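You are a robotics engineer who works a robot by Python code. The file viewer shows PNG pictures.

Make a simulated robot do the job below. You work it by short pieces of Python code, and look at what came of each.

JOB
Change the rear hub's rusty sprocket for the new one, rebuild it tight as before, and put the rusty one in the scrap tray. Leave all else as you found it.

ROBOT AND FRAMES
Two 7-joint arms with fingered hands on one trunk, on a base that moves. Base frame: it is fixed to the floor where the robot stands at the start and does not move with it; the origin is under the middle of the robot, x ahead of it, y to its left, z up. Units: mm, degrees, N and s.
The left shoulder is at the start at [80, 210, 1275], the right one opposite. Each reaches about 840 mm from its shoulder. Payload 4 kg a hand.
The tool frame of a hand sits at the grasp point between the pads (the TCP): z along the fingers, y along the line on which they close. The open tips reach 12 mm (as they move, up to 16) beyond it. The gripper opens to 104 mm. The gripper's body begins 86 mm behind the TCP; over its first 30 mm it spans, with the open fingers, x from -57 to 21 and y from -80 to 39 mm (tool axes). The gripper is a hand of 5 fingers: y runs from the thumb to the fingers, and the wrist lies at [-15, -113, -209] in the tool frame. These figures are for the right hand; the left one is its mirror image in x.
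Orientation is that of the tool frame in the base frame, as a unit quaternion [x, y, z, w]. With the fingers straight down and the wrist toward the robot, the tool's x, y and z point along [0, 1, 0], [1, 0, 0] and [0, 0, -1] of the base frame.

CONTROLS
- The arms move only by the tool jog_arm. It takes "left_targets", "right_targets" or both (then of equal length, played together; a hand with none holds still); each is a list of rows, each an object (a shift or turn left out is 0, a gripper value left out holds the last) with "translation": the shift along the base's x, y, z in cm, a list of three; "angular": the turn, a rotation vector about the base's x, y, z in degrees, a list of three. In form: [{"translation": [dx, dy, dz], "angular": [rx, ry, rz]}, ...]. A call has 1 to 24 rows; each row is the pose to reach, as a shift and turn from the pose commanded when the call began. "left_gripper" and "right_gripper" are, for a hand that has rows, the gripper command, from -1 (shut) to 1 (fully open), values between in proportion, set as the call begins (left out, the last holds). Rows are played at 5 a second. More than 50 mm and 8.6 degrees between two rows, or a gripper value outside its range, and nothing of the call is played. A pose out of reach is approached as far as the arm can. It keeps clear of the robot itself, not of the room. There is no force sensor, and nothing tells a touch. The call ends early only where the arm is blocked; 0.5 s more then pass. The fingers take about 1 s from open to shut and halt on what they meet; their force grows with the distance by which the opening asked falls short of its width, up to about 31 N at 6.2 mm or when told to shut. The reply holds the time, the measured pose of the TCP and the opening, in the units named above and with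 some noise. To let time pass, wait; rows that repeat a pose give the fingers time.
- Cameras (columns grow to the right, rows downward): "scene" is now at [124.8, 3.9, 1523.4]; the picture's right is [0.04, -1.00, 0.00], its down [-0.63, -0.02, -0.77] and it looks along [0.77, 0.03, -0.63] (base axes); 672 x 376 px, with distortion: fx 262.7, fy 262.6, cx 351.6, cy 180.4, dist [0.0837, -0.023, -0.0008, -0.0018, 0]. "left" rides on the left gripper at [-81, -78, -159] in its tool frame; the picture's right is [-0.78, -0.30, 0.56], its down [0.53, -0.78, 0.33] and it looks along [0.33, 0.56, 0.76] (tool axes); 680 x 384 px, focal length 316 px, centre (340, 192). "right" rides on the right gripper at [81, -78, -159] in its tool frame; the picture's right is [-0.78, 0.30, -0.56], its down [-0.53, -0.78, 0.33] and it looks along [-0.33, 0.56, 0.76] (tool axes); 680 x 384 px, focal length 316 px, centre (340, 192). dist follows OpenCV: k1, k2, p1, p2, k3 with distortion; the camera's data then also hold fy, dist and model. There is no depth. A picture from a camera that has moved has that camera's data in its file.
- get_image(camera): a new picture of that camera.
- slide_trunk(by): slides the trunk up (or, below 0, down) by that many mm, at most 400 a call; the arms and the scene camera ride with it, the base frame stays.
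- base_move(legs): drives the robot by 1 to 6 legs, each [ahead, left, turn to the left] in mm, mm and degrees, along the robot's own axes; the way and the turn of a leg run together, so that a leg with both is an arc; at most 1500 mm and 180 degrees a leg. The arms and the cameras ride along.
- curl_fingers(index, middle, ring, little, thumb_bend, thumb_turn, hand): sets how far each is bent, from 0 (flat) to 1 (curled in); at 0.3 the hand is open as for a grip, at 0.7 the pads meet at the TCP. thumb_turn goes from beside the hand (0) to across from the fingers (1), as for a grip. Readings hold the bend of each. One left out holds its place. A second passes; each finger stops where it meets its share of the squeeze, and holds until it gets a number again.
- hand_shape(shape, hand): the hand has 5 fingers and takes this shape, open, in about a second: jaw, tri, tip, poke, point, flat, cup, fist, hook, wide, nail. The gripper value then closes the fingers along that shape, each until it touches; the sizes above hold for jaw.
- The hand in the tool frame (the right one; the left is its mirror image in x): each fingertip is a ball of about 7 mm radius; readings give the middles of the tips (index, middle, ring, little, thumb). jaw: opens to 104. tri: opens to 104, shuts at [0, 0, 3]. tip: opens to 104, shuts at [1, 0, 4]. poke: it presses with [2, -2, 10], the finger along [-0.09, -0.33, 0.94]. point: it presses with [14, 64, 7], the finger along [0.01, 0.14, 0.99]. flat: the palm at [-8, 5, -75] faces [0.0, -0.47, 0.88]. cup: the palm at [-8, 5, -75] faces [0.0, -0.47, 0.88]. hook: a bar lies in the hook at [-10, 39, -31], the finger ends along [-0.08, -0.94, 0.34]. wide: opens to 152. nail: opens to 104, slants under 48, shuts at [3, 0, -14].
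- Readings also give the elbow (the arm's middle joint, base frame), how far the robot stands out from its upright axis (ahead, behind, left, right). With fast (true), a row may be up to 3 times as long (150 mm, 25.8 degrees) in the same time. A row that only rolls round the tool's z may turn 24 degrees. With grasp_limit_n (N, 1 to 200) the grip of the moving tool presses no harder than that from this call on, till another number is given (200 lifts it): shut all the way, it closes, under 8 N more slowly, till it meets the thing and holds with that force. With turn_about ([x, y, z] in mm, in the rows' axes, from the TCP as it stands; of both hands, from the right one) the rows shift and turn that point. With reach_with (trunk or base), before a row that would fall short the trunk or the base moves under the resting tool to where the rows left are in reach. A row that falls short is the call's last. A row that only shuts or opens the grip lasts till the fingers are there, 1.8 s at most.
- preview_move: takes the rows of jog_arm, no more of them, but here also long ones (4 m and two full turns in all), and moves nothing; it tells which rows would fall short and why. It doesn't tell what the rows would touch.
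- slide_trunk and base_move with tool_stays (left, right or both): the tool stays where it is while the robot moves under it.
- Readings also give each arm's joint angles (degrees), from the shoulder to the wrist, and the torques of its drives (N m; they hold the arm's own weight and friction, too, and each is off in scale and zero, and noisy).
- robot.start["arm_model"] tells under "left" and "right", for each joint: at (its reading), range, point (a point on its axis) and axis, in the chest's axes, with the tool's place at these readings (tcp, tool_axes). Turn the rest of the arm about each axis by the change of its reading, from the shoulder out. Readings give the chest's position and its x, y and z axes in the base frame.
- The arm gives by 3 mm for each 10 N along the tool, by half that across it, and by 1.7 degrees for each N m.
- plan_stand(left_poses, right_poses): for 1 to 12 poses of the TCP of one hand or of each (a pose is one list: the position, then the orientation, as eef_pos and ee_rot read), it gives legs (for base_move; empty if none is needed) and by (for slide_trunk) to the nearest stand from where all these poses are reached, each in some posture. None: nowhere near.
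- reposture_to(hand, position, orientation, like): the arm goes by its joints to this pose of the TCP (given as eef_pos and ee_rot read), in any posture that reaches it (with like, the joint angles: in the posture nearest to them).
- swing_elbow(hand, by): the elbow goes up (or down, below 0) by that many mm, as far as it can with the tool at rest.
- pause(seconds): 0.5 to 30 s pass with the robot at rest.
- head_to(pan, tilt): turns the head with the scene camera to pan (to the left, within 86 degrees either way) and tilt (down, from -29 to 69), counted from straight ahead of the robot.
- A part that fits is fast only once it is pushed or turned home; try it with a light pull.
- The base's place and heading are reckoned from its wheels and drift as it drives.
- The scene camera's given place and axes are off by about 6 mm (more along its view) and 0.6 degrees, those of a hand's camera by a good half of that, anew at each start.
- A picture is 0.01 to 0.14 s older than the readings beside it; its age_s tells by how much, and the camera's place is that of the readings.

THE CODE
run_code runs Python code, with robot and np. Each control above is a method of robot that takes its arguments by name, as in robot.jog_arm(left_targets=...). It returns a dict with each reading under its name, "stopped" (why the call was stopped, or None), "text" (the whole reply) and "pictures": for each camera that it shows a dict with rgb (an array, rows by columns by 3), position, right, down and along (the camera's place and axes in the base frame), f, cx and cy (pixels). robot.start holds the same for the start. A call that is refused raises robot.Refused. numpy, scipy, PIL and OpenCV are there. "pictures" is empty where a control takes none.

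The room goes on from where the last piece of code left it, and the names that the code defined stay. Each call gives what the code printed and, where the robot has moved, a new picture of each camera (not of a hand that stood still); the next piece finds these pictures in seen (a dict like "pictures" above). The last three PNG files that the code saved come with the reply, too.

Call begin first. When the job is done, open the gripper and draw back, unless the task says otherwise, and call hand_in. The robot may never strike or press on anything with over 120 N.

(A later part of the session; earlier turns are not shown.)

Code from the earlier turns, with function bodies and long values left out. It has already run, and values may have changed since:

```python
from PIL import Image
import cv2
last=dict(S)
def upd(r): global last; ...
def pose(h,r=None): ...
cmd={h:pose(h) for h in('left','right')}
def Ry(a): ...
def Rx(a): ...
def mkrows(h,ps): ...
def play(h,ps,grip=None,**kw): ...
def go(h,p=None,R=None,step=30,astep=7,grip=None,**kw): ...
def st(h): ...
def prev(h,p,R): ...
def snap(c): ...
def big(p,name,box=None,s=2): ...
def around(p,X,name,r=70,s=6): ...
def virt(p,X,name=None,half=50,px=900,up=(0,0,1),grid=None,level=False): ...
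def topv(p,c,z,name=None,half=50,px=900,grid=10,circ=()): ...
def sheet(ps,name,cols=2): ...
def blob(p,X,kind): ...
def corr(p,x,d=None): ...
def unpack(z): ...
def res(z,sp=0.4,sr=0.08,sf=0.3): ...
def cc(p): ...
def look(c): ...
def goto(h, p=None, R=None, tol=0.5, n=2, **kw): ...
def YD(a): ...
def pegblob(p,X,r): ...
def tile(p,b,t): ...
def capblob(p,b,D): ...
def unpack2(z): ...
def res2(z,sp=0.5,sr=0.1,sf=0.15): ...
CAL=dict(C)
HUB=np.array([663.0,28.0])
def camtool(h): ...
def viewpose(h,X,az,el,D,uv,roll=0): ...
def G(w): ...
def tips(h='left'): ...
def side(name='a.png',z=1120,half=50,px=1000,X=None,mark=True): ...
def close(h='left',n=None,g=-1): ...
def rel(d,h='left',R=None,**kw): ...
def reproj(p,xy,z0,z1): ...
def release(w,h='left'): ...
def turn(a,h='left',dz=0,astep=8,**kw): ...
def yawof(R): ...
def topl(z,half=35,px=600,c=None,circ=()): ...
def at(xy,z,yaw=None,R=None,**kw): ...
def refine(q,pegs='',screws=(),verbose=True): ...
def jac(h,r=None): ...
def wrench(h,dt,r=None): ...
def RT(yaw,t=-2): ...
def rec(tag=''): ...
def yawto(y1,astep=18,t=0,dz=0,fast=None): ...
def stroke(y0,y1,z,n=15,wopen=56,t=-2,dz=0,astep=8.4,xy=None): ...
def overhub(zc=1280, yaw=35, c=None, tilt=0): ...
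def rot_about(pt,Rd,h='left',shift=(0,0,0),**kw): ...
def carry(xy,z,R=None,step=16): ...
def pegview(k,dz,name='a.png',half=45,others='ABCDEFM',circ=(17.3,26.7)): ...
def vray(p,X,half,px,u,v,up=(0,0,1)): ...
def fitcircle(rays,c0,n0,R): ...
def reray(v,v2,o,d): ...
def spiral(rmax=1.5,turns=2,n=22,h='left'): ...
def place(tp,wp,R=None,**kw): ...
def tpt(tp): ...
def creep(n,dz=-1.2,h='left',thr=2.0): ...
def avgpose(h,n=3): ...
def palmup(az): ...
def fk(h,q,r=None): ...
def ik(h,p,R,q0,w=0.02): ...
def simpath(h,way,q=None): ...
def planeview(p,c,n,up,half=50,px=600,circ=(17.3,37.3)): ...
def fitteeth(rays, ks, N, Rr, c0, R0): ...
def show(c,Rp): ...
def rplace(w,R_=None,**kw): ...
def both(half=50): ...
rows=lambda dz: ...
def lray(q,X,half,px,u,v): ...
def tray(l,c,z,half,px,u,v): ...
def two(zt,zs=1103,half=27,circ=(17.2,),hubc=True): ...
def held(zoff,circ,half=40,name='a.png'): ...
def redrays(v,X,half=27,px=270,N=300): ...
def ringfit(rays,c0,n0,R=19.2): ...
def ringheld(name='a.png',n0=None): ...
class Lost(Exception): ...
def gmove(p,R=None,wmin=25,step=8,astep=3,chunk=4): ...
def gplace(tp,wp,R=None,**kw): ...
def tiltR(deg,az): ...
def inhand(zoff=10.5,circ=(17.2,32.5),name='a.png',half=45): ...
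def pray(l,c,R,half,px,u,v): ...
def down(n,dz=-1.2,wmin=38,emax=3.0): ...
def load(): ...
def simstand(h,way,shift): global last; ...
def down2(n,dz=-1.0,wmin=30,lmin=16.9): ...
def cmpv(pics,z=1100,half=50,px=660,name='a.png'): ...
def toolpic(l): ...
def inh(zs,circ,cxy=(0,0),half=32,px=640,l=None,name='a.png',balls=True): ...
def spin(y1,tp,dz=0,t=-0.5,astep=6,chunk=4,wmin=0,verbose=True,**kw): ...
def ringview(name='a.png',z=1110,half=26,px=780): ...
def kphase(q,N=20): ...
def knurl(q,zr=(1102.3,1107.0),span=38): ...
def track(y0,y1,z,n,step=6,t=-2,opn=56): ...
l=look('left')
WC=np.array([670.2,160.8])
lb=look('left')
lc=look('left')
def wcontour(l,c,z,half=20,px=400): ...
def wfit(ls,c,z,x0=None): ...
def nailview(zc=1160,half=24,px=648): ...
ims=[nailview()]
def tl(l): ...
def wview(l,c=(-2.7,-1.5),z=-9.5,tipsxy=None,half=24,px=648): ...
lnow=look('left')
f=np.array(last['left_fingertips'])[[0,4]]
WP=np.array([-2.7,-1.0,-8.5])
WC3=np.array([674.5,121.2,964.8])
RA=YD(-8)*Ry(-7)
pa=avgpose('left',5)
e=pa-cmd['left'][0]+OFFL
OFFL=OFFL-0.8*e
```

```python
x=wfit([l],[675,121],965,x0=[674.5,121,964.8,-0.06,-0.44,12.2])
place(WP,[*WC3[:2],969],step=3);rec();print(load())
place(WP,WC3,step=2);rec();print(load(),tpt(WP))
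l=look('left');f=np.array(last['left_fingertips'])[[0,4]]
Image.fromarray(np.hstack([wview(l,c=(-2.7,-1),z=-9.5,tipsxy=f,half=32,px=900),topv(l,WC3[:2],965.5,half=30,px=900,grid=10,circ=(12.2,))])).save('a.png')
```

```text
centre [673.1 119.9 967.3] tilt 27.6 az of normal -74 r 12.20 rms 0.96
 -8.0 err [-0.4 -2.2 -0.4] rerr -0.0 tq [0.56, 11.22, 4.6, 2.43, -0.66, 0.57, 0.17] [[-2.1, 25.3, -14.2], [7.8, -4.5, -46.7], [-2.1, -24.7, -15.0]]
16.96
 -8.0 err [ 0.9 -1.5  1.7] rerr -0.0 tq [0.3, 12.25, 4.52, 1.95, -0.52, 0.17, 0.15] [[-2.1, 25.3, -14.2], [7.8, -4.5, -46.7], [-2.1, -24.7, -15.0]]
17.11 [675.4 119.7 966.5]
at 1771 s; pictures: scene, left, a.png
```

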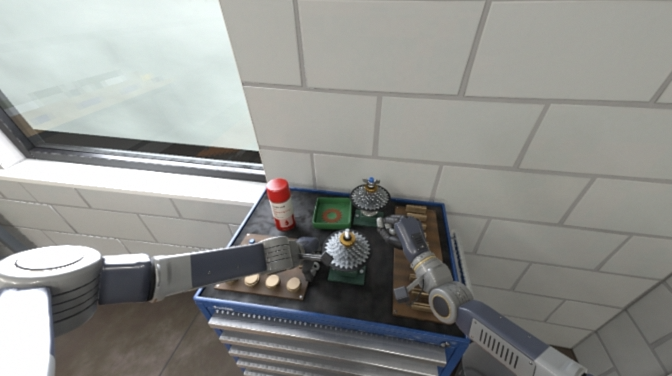

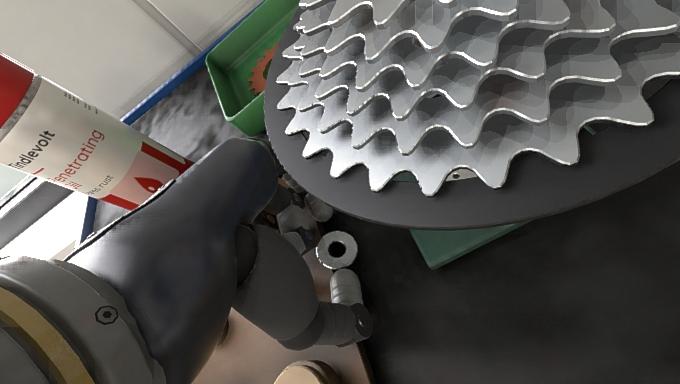

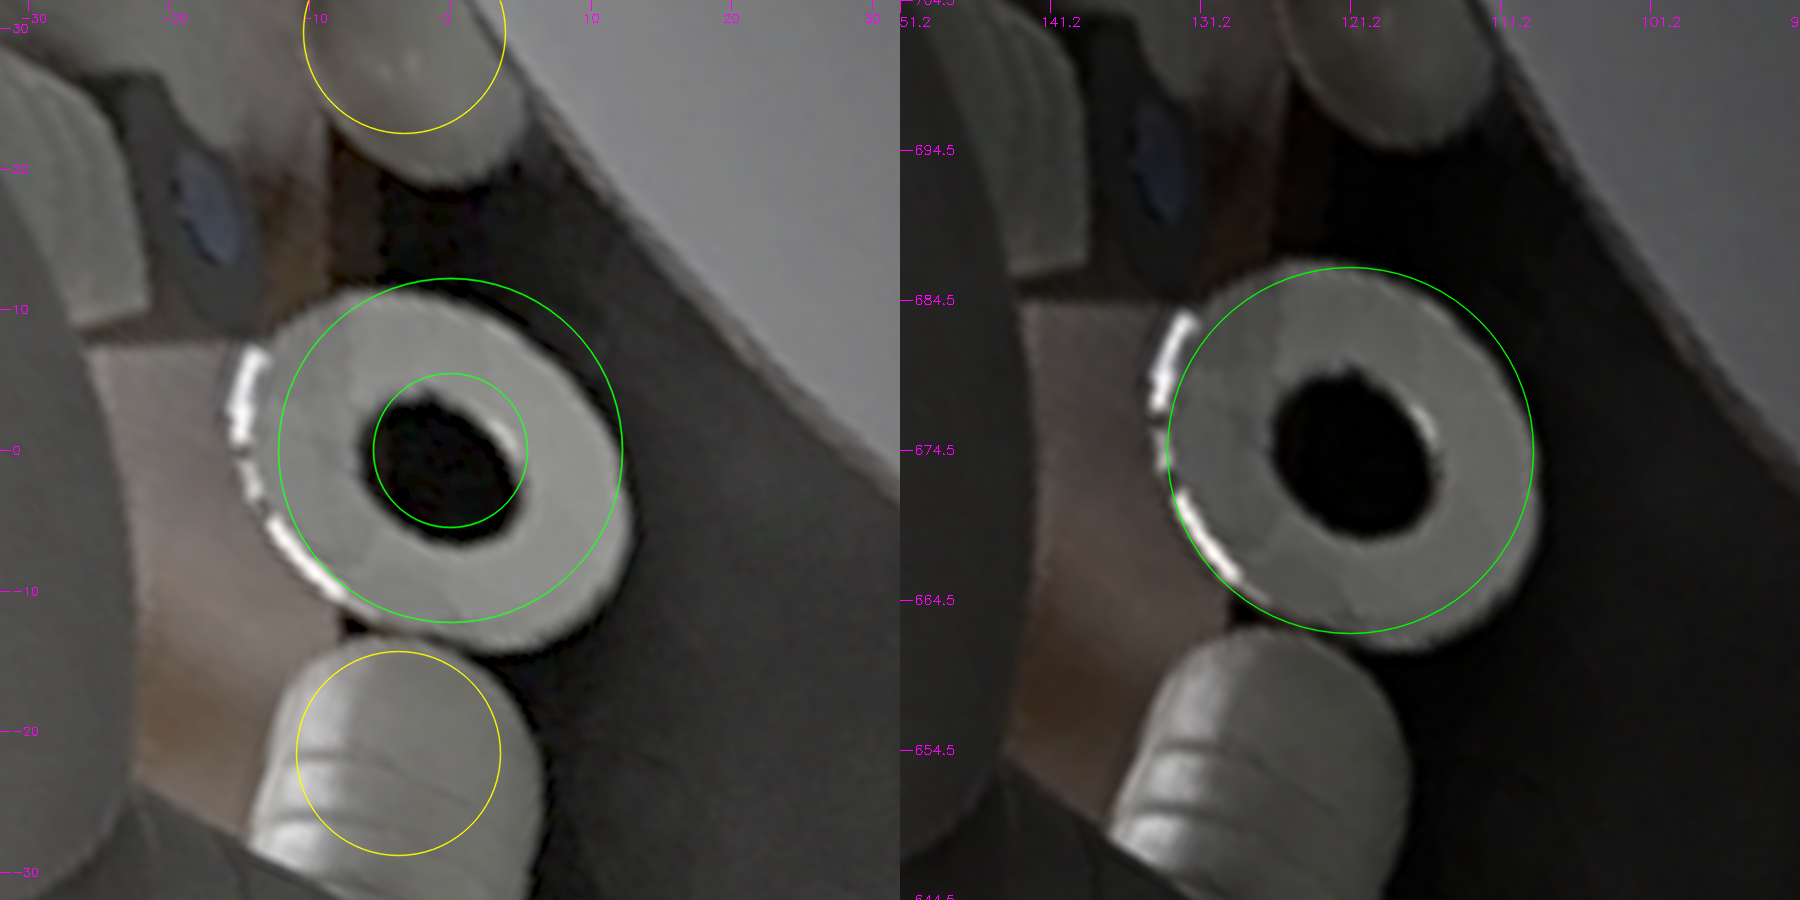

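```python
rel([-0.8,1.2,-0.8]);rec();print(load())
close('left',4);rec();print(load(),tpt(WP))
l1_=look('left');f1=np.array(last['left_fingertips'])[[0,4]];ims=[wview(l1_,c=(-2.7,-1),tipsxy=f1,half=24,px=648)]
if 14<last['left_width']<24:
    for i in range(2):
        rel([0,0,5],step=2.5);rec();print(last['left_width'],load())
        ims.append(wview(look('left'),c=(-2.7,-1),tipsxy=np.array(last['left_fingertips'])[[0,4]],half=24,px=648))
Image.fromarray(np.hstack(ims)).save('a.png')
```

```text
-8.0 err [ 1.2 -2.5  2.4] rerr -0.0 tq [1.28, 11.49, 3.24, 1.47, -0.53, -0.08, 0.06] [[-2.1, 25.3, -14.2], [7.8, -4.5, -46.7], [-2.1, -24.7, -15.0]]
14.57
closed w 18.4 tips [[-3.7, 15.8, -14.1], [9.2, -4.2, -54.1]] [-3.9, -18.7, -14.3]
 -8.0 err [-0.2 -2.3  1.3] rerr 0.0 tq [0.92, 11.56, 3.74, 1.37, -0.78, 0.05, 0.16] [[-3.7, 15.8, -14.1], [9.2, -4.2, -54.1], [-3.9, -18.7, -14.3]]
15.4 [673.5 120.1 965.3]
 -8.0 err [ 0.8  0.  -0.4] rerr 0.0 tq [0.8, 11.45, 4.69, 2.45, -0.53, 0.53, 0.17] [[-3.1, 15.1, -13.3], [9.1, -2.9, -53.7], [-3.0, -18.1, -15.1]]
17.2 17.2
 -8.0 err [ 1.6 -1.   0.1] rerr 0.0 tq [0.1, 12.23, 5.33, 2.55, -0.55, 0.44, 0.22] [[-3.1, 15.1, -13.3], [9.1, -2.9, -53.7], [-3.0, -18.1, -15.1]]
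17.1 18.44
at 1775 s; pictures: scene, left, a.png
```

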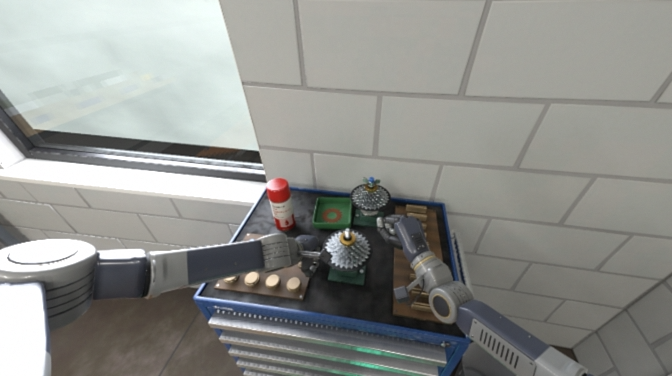

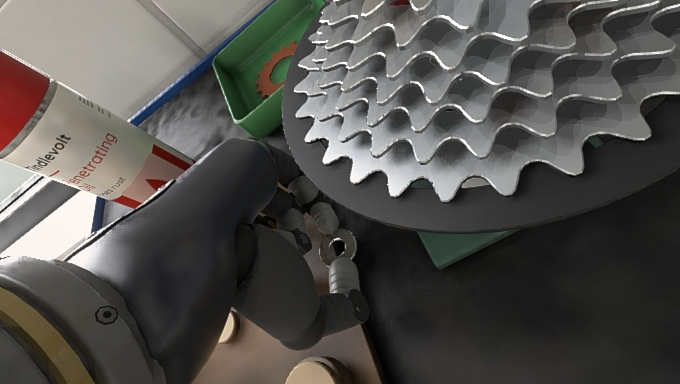

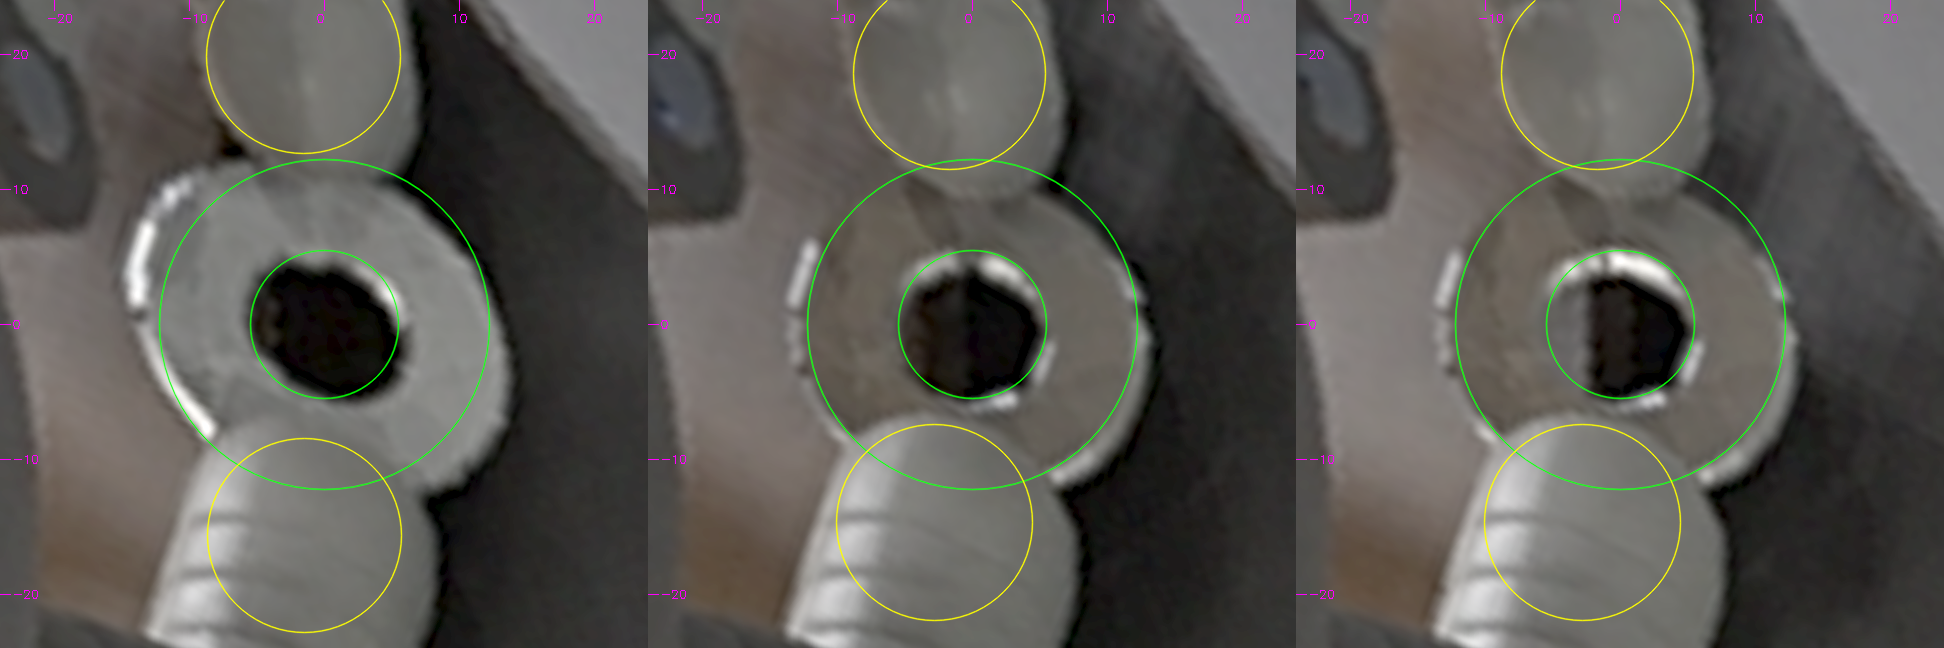

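```python
def wv(px=480,half=18): return wview(look('left'),c=(-2.7,-1.5),tipsxy=None,half=half,px=px)
ims=[]
try:
    gplace(WP,[674.5,123,992],wmin=13,step=6)
    gplace(WP,[*WC,992],YD(-8)*Ry(-4),wmin=13,step=8)
    gplace(WP,[*WC,987],wmin=13,step=5)
    for i in range(8):
        ims.append(wv());print(last['t'],last['left_width'],np.array(last['left_fingertips'])[[0,4]].tolist())
        if last['left_width']<13: break
        if i in (2,3,4,5):
            gplace(WP,[*WC,987],YD(-8+(25 if i%2==0 else 0))*Ry(-4),wmin=13,astep=5)
        upd(robot.pause(seconds=2))
except Lost as e: print('LOST',e)
while len(ims)<8: ims.append(np.zeros((480,480,3),np.uint8))
Image.fromarray(np.vstack([np.hstack(ims[:4]),np.hstack(ims[4:])])).save('a.png')
```

```text
1779.0 17.1 [[-3.1, 15.1, -13.3], [-3.0, -18.1, -15.1]]
1781.0 17.1 [[-3.1, 15.1, -13.3], [-3.0, -18.1, -15.1]]
1783.0 17.1 [[-3.1, 15.1, -13.3], [-3.0, -18.1, -15.1]]
1786.8 17.1 [[-3.1, 15.1, -13.3], [-3.0, -18.1, -15.1]]
1790.6 17.1 [[-3.1, 15.1, -13.3], [-3.0, -18.1, -15.1]]
1794.4 17.1 [[-3.1, 15.1, -13.3], [-3.0, -18.1, -15.1]]
1798.2 17.1 [[-3.1, 15.1, -13.3], [-3.0, -18.1, -15.1]]
1800.2 17.1 [[-3.1, 15.1, -13.3], [-3.0, -18.1, -15.1]]
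at 1802 s; pictures: scene, left, a.png
```

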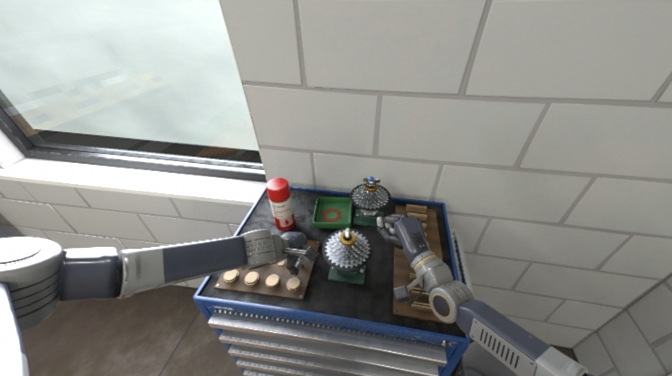

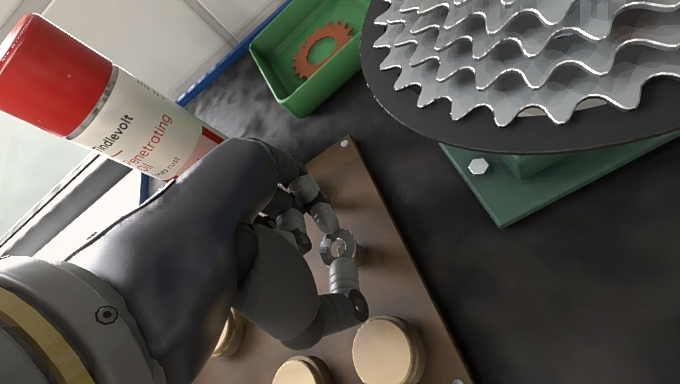

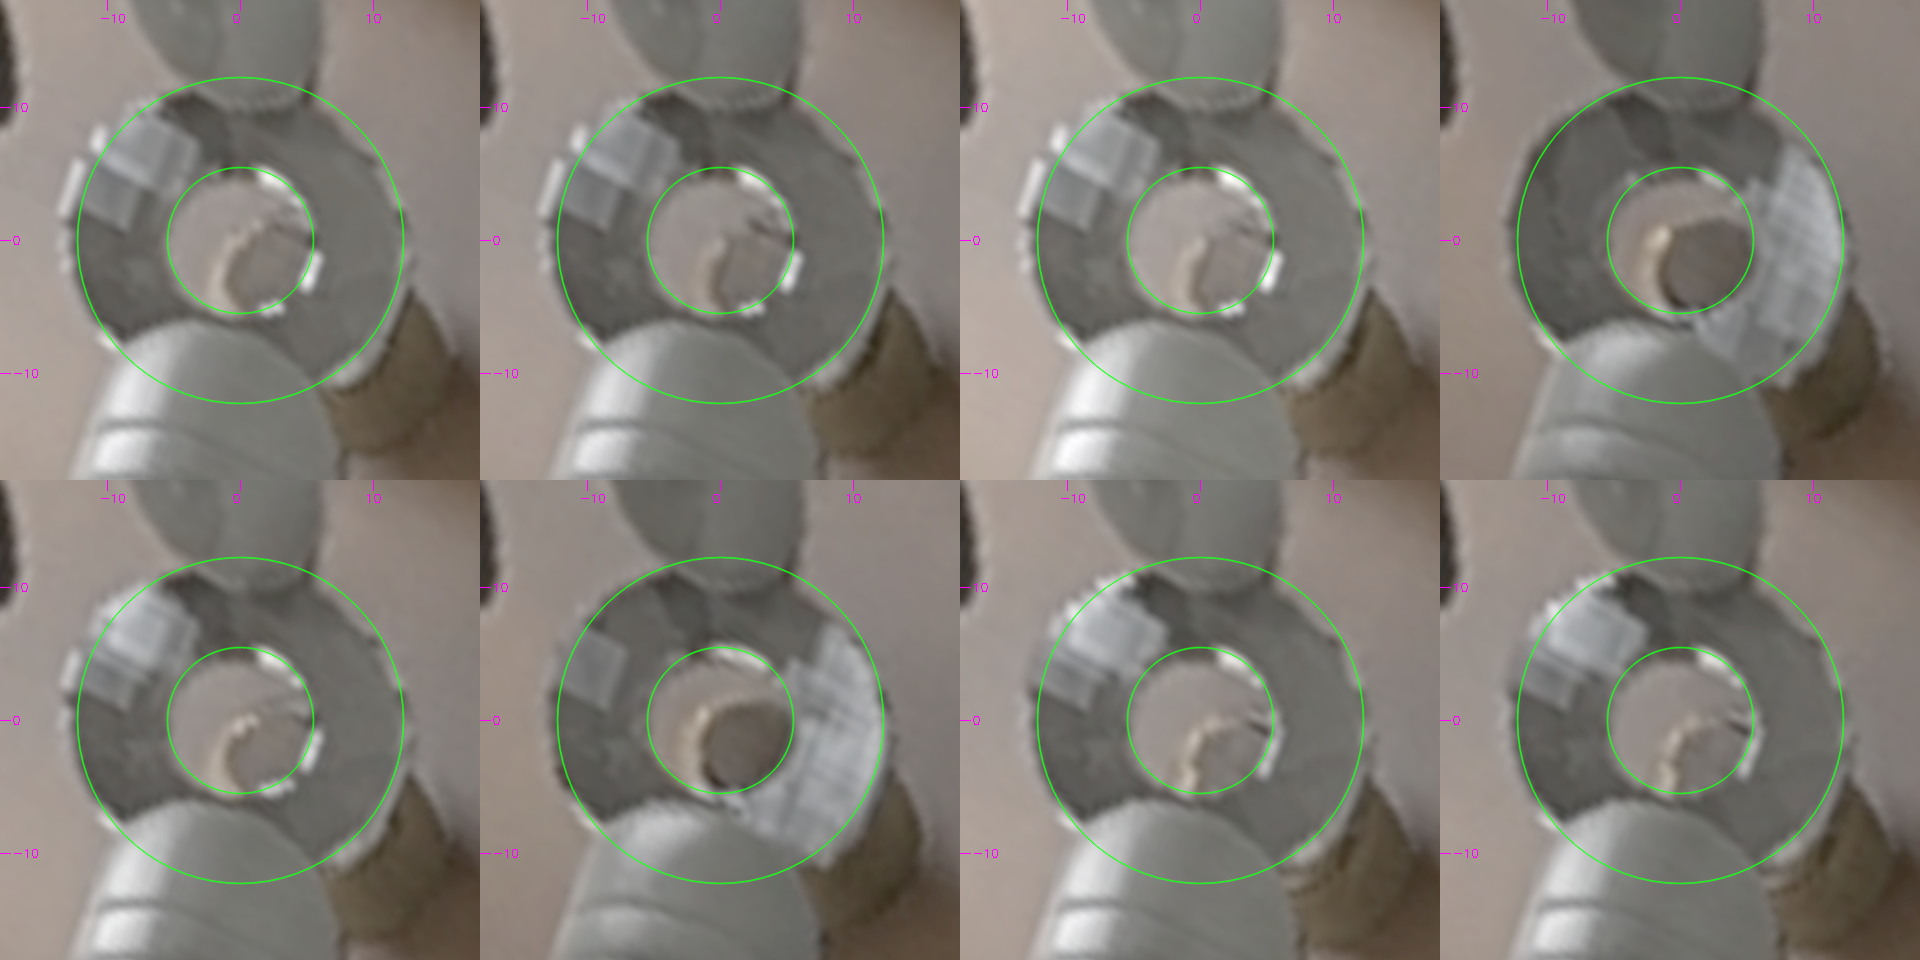

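```python
WP=np.array([-2.7,-1.8,-8.5])
def two2(zt,zs,half=16,circ=(5.5,12.2),hs=22):
    l=look('left');q=look('right')
    a=topv(l,HUB,zt,half=half,px=900,circ=circ);a=(255*(a/255.)**0.7).astype(np.uint8).copy()
    o=l['position'];s=450/half
    k=(o[2]-zt)/(o[2]-1138.5);c_=o[:2]+(np.array(HUB)-o[:2])*k-HUB
    cv2.circle(a,(int(450-c_[1]*s),int(450-c_[0]*s)),int(4.65*k*s),(255,0,0),1,cv2.LINE_AA)
    Image.fromarray(np.hstack([a,virt(q,[*HUB,zs],half=hs,px=900,grid=5,level=True)])).save('a.png');return l,q
try:
    gplace(WP,[*WC,1162],YD(-8)*Ry(-4),wmin=13,step=14,chunk=7)
    gplace(WP,[*HUB,1162],wmin=13,step=14,chunk=5)
    gplace(WP,[*HUB,1144],wmin=13,step=5)
    rec();print(last['left_width'],tpt(WP))
    l,q=two2(1145,1142)
except Lost as e: print('LOST',e)
```

```text
-8.0 err [ 1.7 -2.7  0.5] rerr 0.0 tq [0.61, 11.73, 4.91, 0.26, -0.86, 0.42, 0.27] [[-3.1, 15.1, -13.3], [9.1, -2.9, -53.7], [-3.0, -18.1, -15.1]]
17.1 [ 664.7   25.3 1144.5]
at 1810 s; pictures: scene, left, a.png
```

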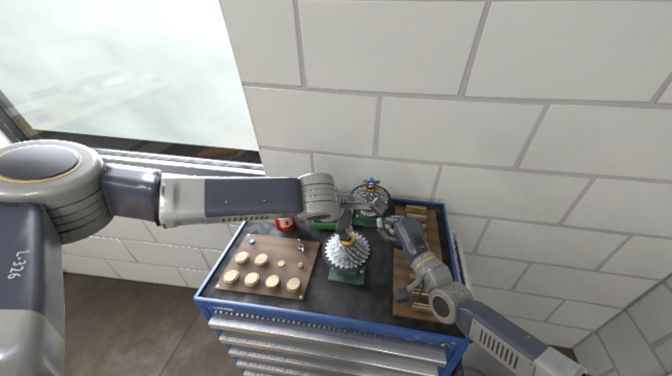

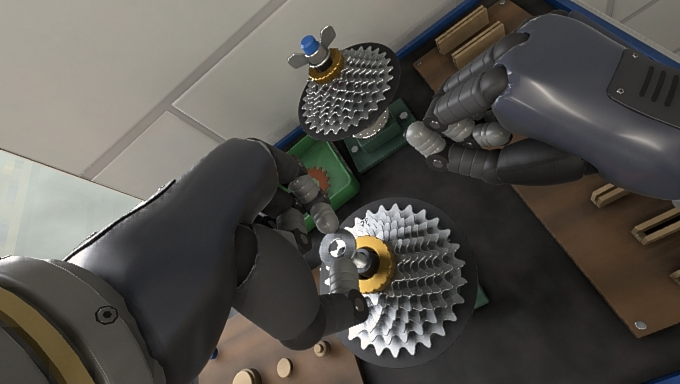

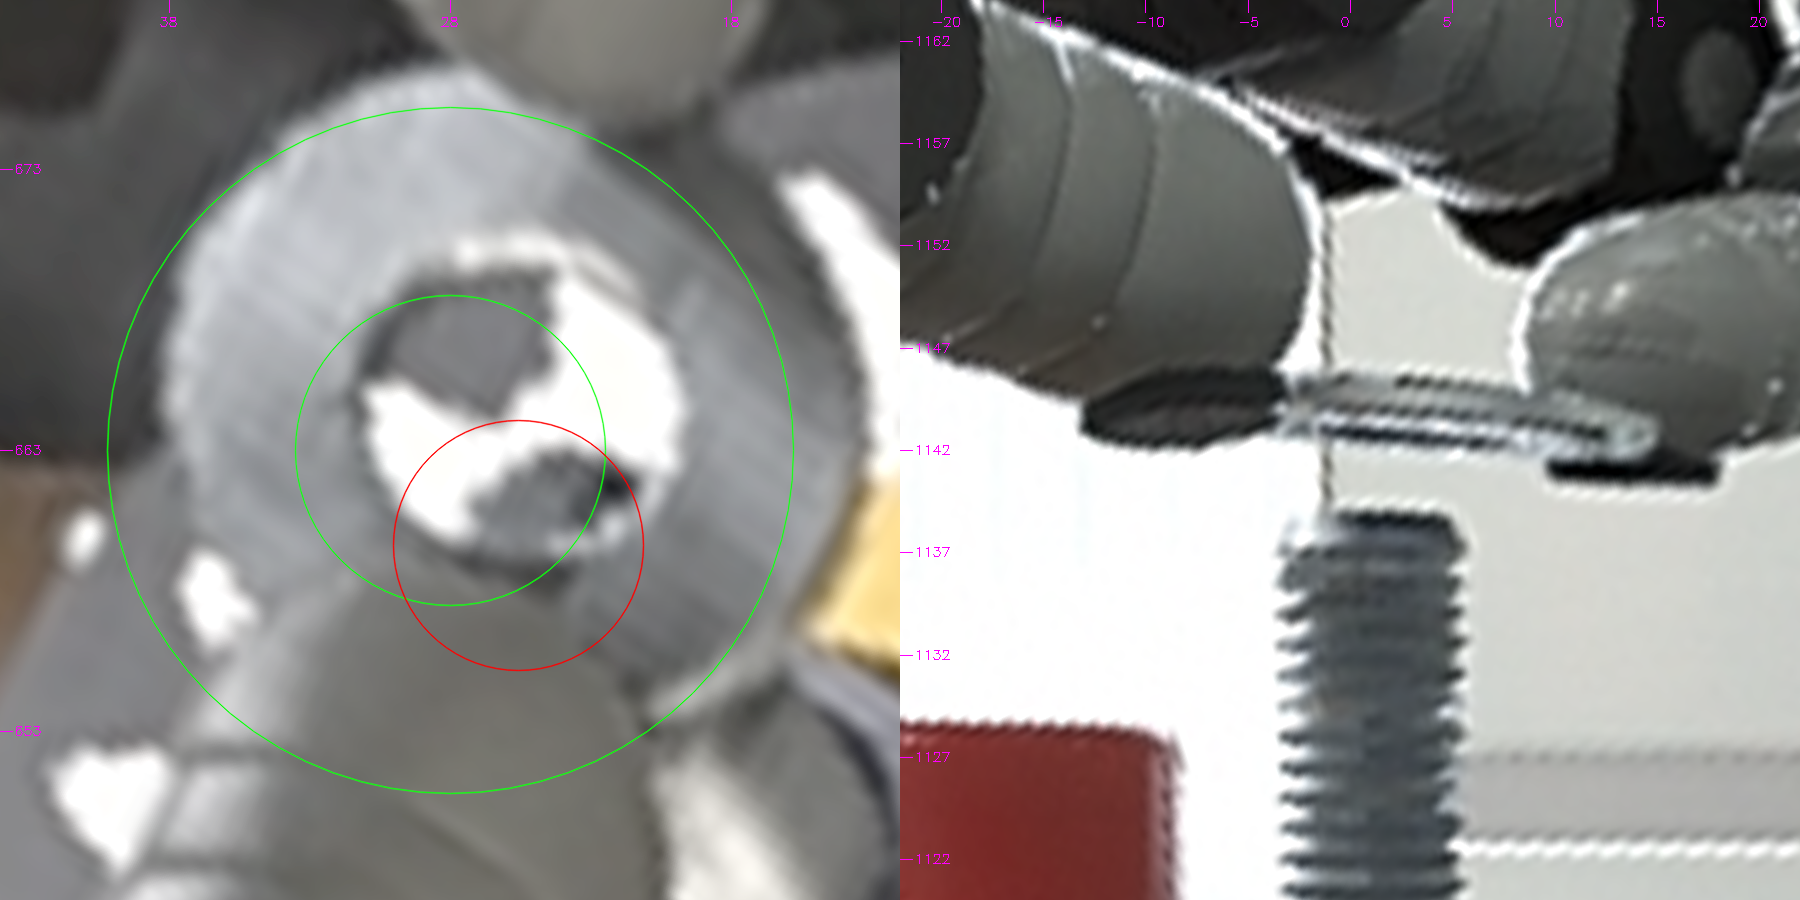

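```python
rel([-1.9,0.8,-2.8],step=2);rec();print(last['left_width'],tpt(WP))
l,q=two2(1141.7,1140)
```

```text
-8.0 err [ 2.2 -2.8  0.4] rerr 0.0 tq [0.47, 11.7, 5.41, 0.65, -0.87, 0.42, 0.28] [[-3.1, 15.1, -13.3], [9.1, -2.9, -53.7], [-3.0, -18.1, -15.1]]
17.1 [ 663.3   26.  1141.6]
at 1810 s; pictures: scene, a.png
```

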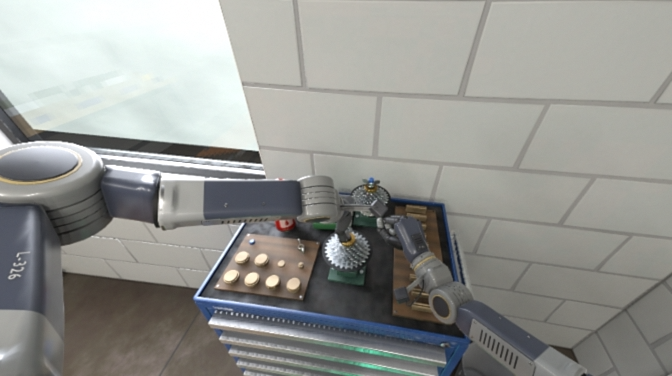

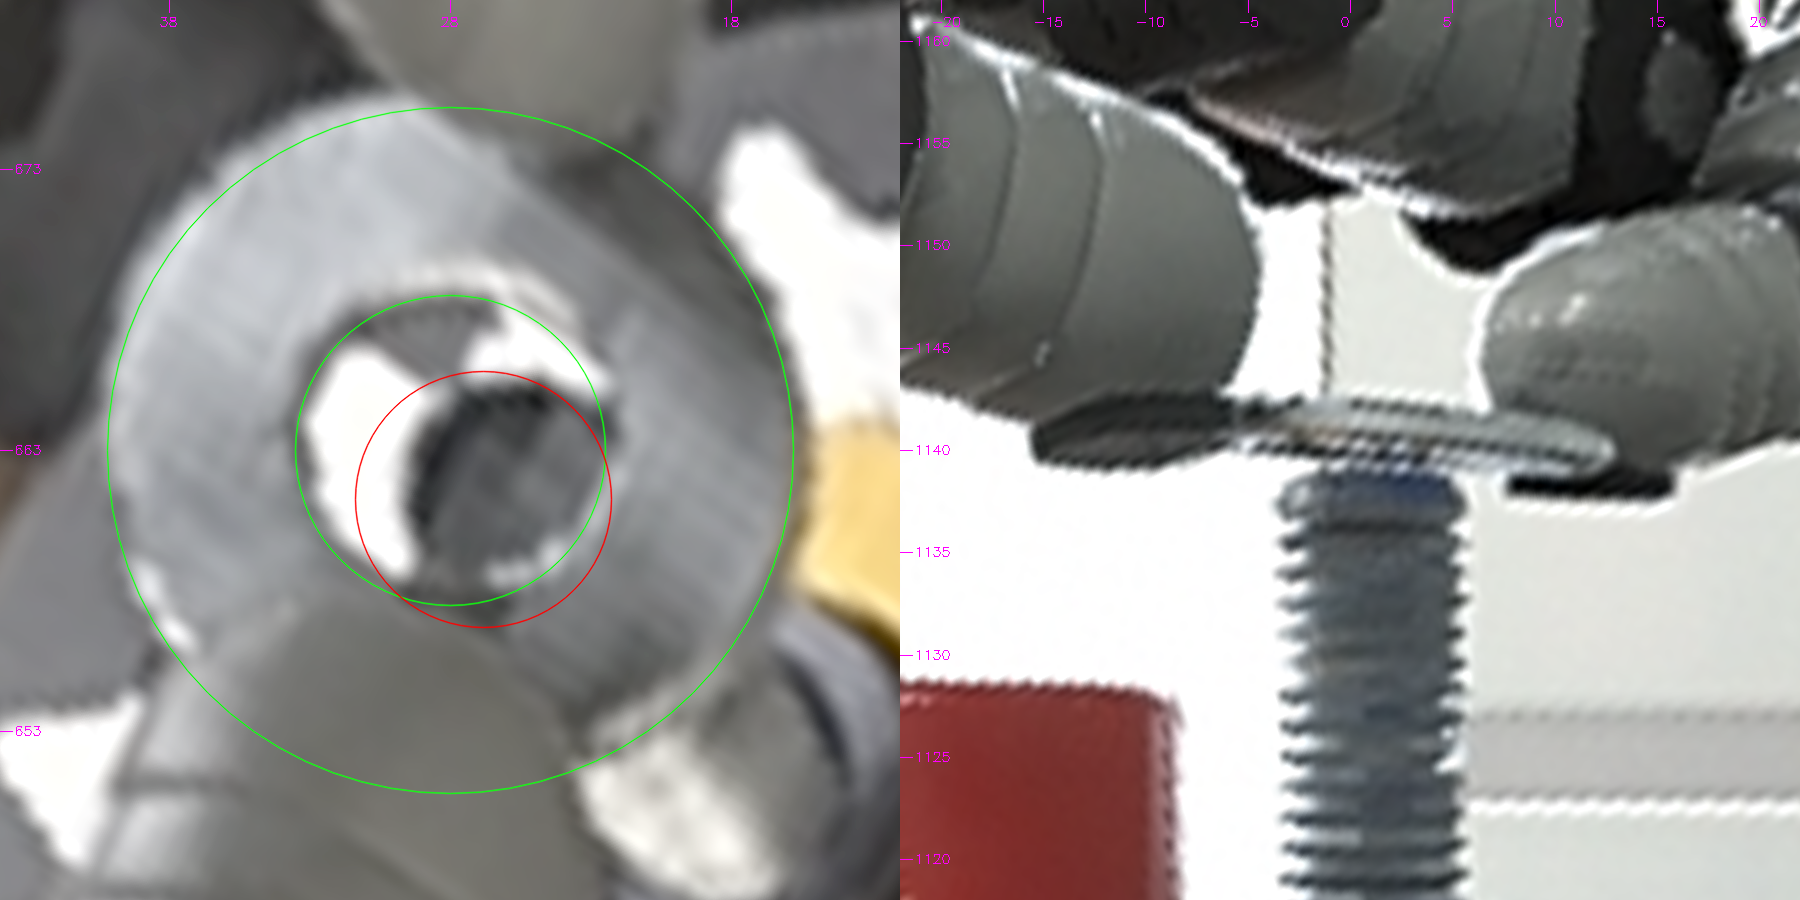

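```python
rel([-0.7,-1.4,0],step=2)
for i in range(3):
    rel([0,0,-1.5]);rec();print('  ',last['left_width'],load())
    if last['left_width']<13 or last['left_width']>21: break
l,q=two2(1137.2,1136)
```

```text
-8.0 err [ 0.  -0.9  1. ] rerr 0.0 tq [0.46, 11.57, 5.36, 0.21, -0.9, 0.4, 0.29] [[-3.1, 15.1, -13.3], [9.1, -2.9, -53.7], [-3.0, -18.1, -15.1]]
   17.1 17.73
 -8.0 err [ 2.1 -2.6  0.2] rerr 0.2 tq [0.08, 11.21, 4.9, 0.54, -0.64, 0.36, 0.28] [[-3.1, 15.1, -13.3], [9.1, -2.9, -53.7], [-3.0, -18.1, -15.1]]
   17.2 16.83
 -8.0 err [ 1.2 -1.3  0.2] rerr 0.2 tq [-0.64, 11.09, 5.07, 1.07, -0.67, 0.17, 0.29] [[-3.1, 15.1, -13.3], [9.1, -2.9, -53.7], [-3.0, -18.1, -15.1]]
   17.2 16.5
at 1812 s; pictures: scene, left, a.png
```

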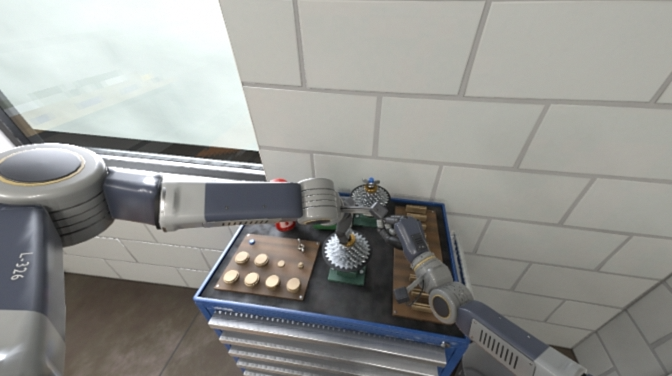

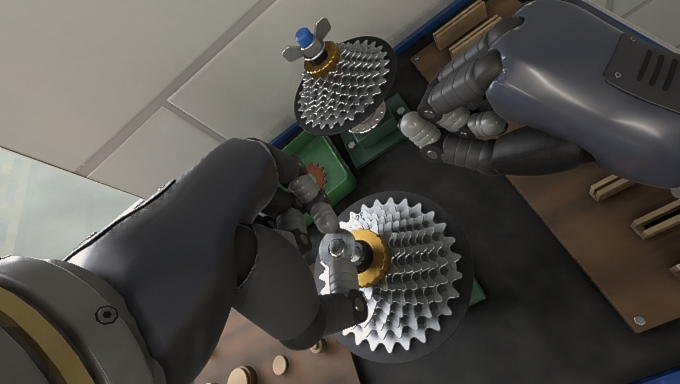

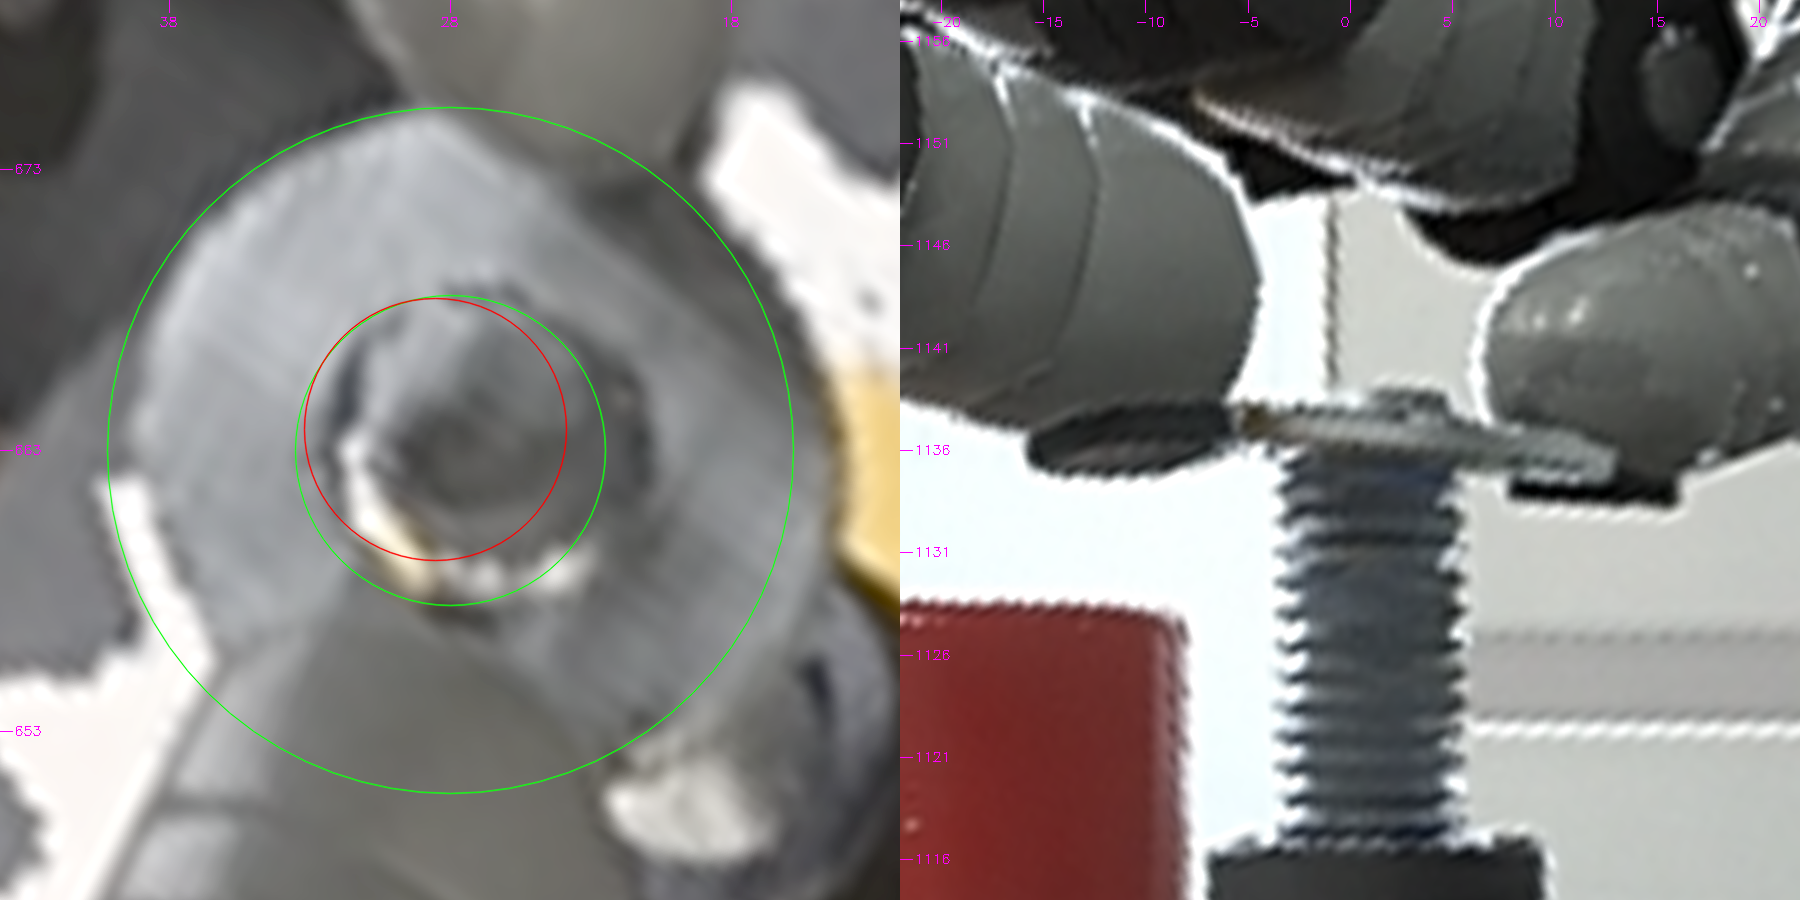

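```python
c=cmd['left'][0]+cmd['left'][1].apply(WP)-OFFL
try:
    gplace(WP,c+[0,0,-3],YD(-8)*Rx(-2)*Ry(-10),wmin=13,step=1.5,astep=2);rec();print(last['left_width'],load())
    for z in (1129,1124,1119.5):
        gplace(WP,[c[0],c[1],z],wmin=13,step=2);rec();print(last['left_width'],load())
except Lost as e: print('LOST',e)
l,q=two2(1120,1125)
```

```text
-8.0 err [ 1.9 -1.5  0.5] rerr 0.3 tq [0.26, 11.24, 5.59, 1.27, -0.84, 0.46, 0.31] [[-3.1, 15.1, -13.3], [9.1, -2.9, -53.7], [-3.0, -18.1, -15.1]]
17.1 17.75
 -8.0 err [ 1.5 -0.8 -1.1] rerr 0.2 tq [0.72, 11.76, 5.29, 1.02, -0.87, 0.44, 0.23] [[-3.1, 15.1, -13.3], [9.1, -2.9, -53.7], [-3.0, -18.1, -15.1]]
17.1 17.93
 -8.0 err [ 0.6 -1.3  0.8] rerr 0.2 tq [0.66, 11.32, 5.31, 0.73, -0.76, 0.47, 0.16] [[-3.1, 15.1, -13.3], [9.1, -2.9, -53.7], [-3.0, -18.1, -15.1]]
17.1 17.57
 -8.0 err [ 0.6 -1.3  0.9] rerr 0.3 tq [-0.12, 10.92, 5.41, 1.98, -0.61, 0.56, 0.25] [[-3.1, 15.1, -13.3], [9.1, -2.9, -53.7], [-3.0, -18.1, -15.1]]
17.2 17.45
at 1816 s; pictures: scene, left, a.png
```

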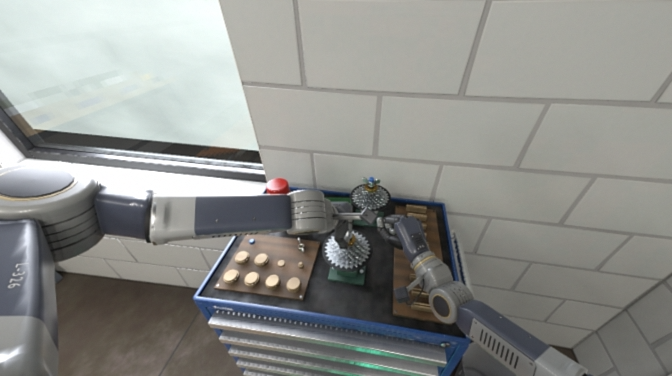

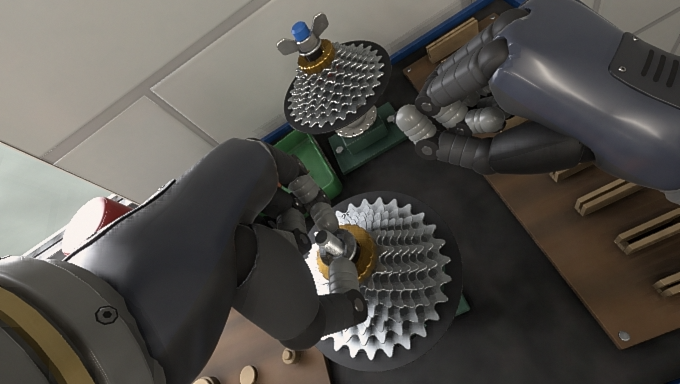

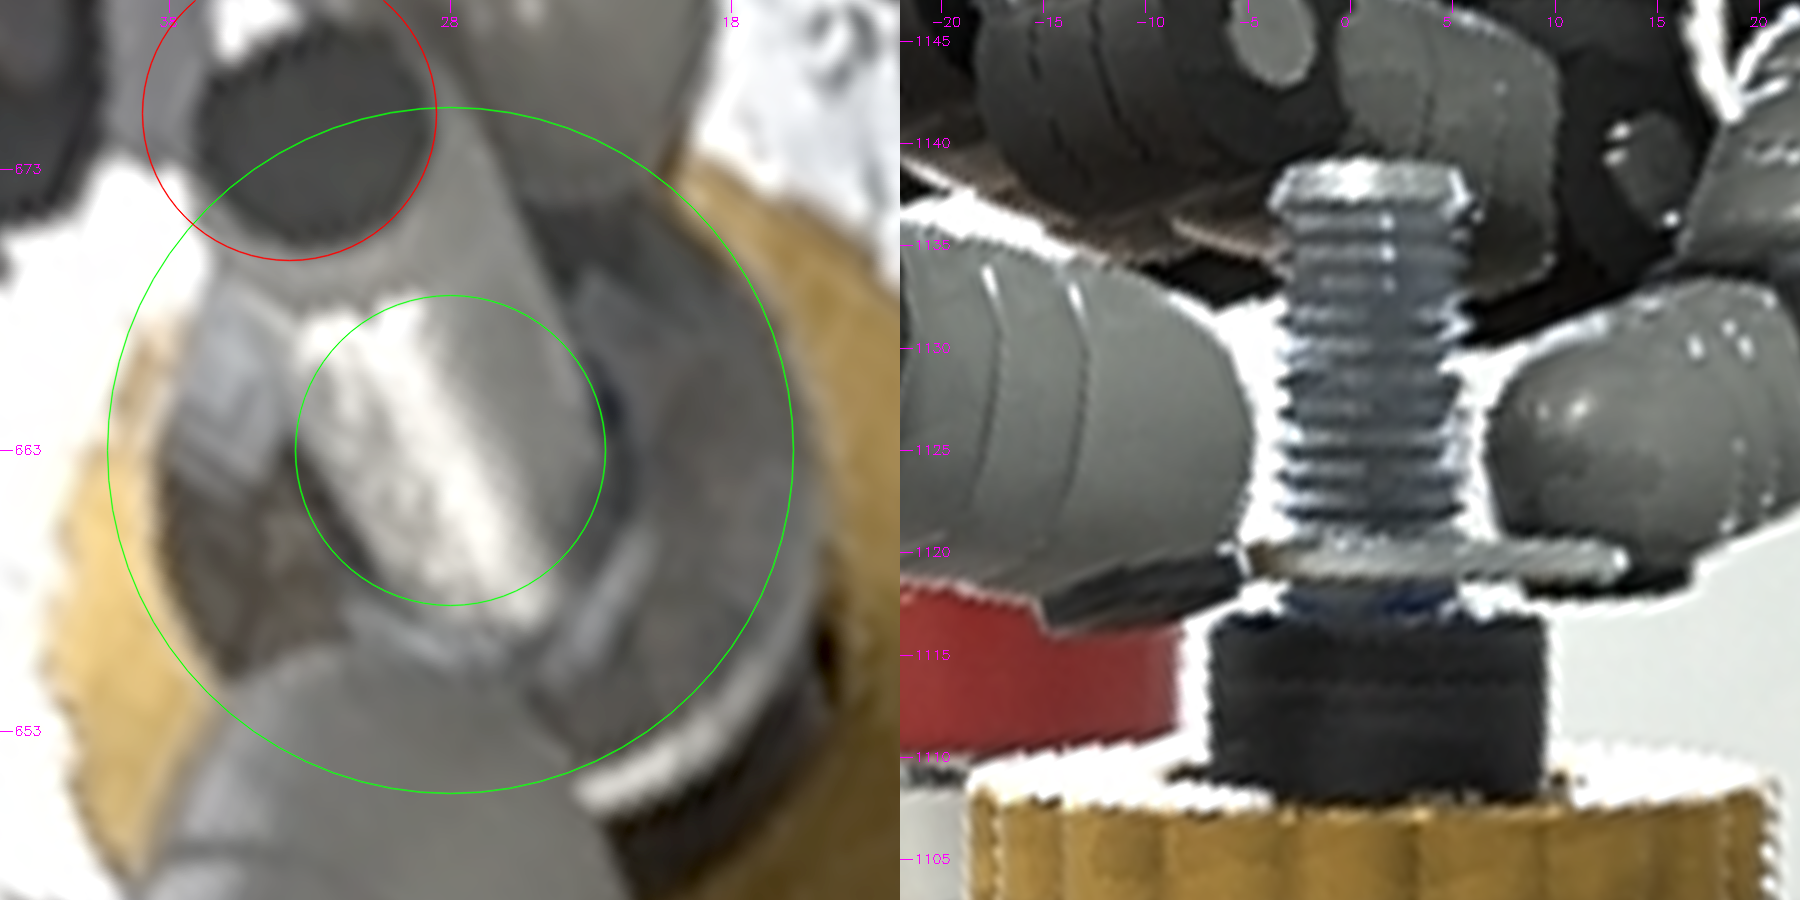

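```python
rel([0,0,-1.2]);release(34);print(last['left_width'])
rel([0,2,10],step=5);rel([0,0,30],step=10)
l,q=two2(1118.5,1122,half=24,hs=26)
```

```text
33.9
at 1821 s; pictures: scene, left, a.png
```

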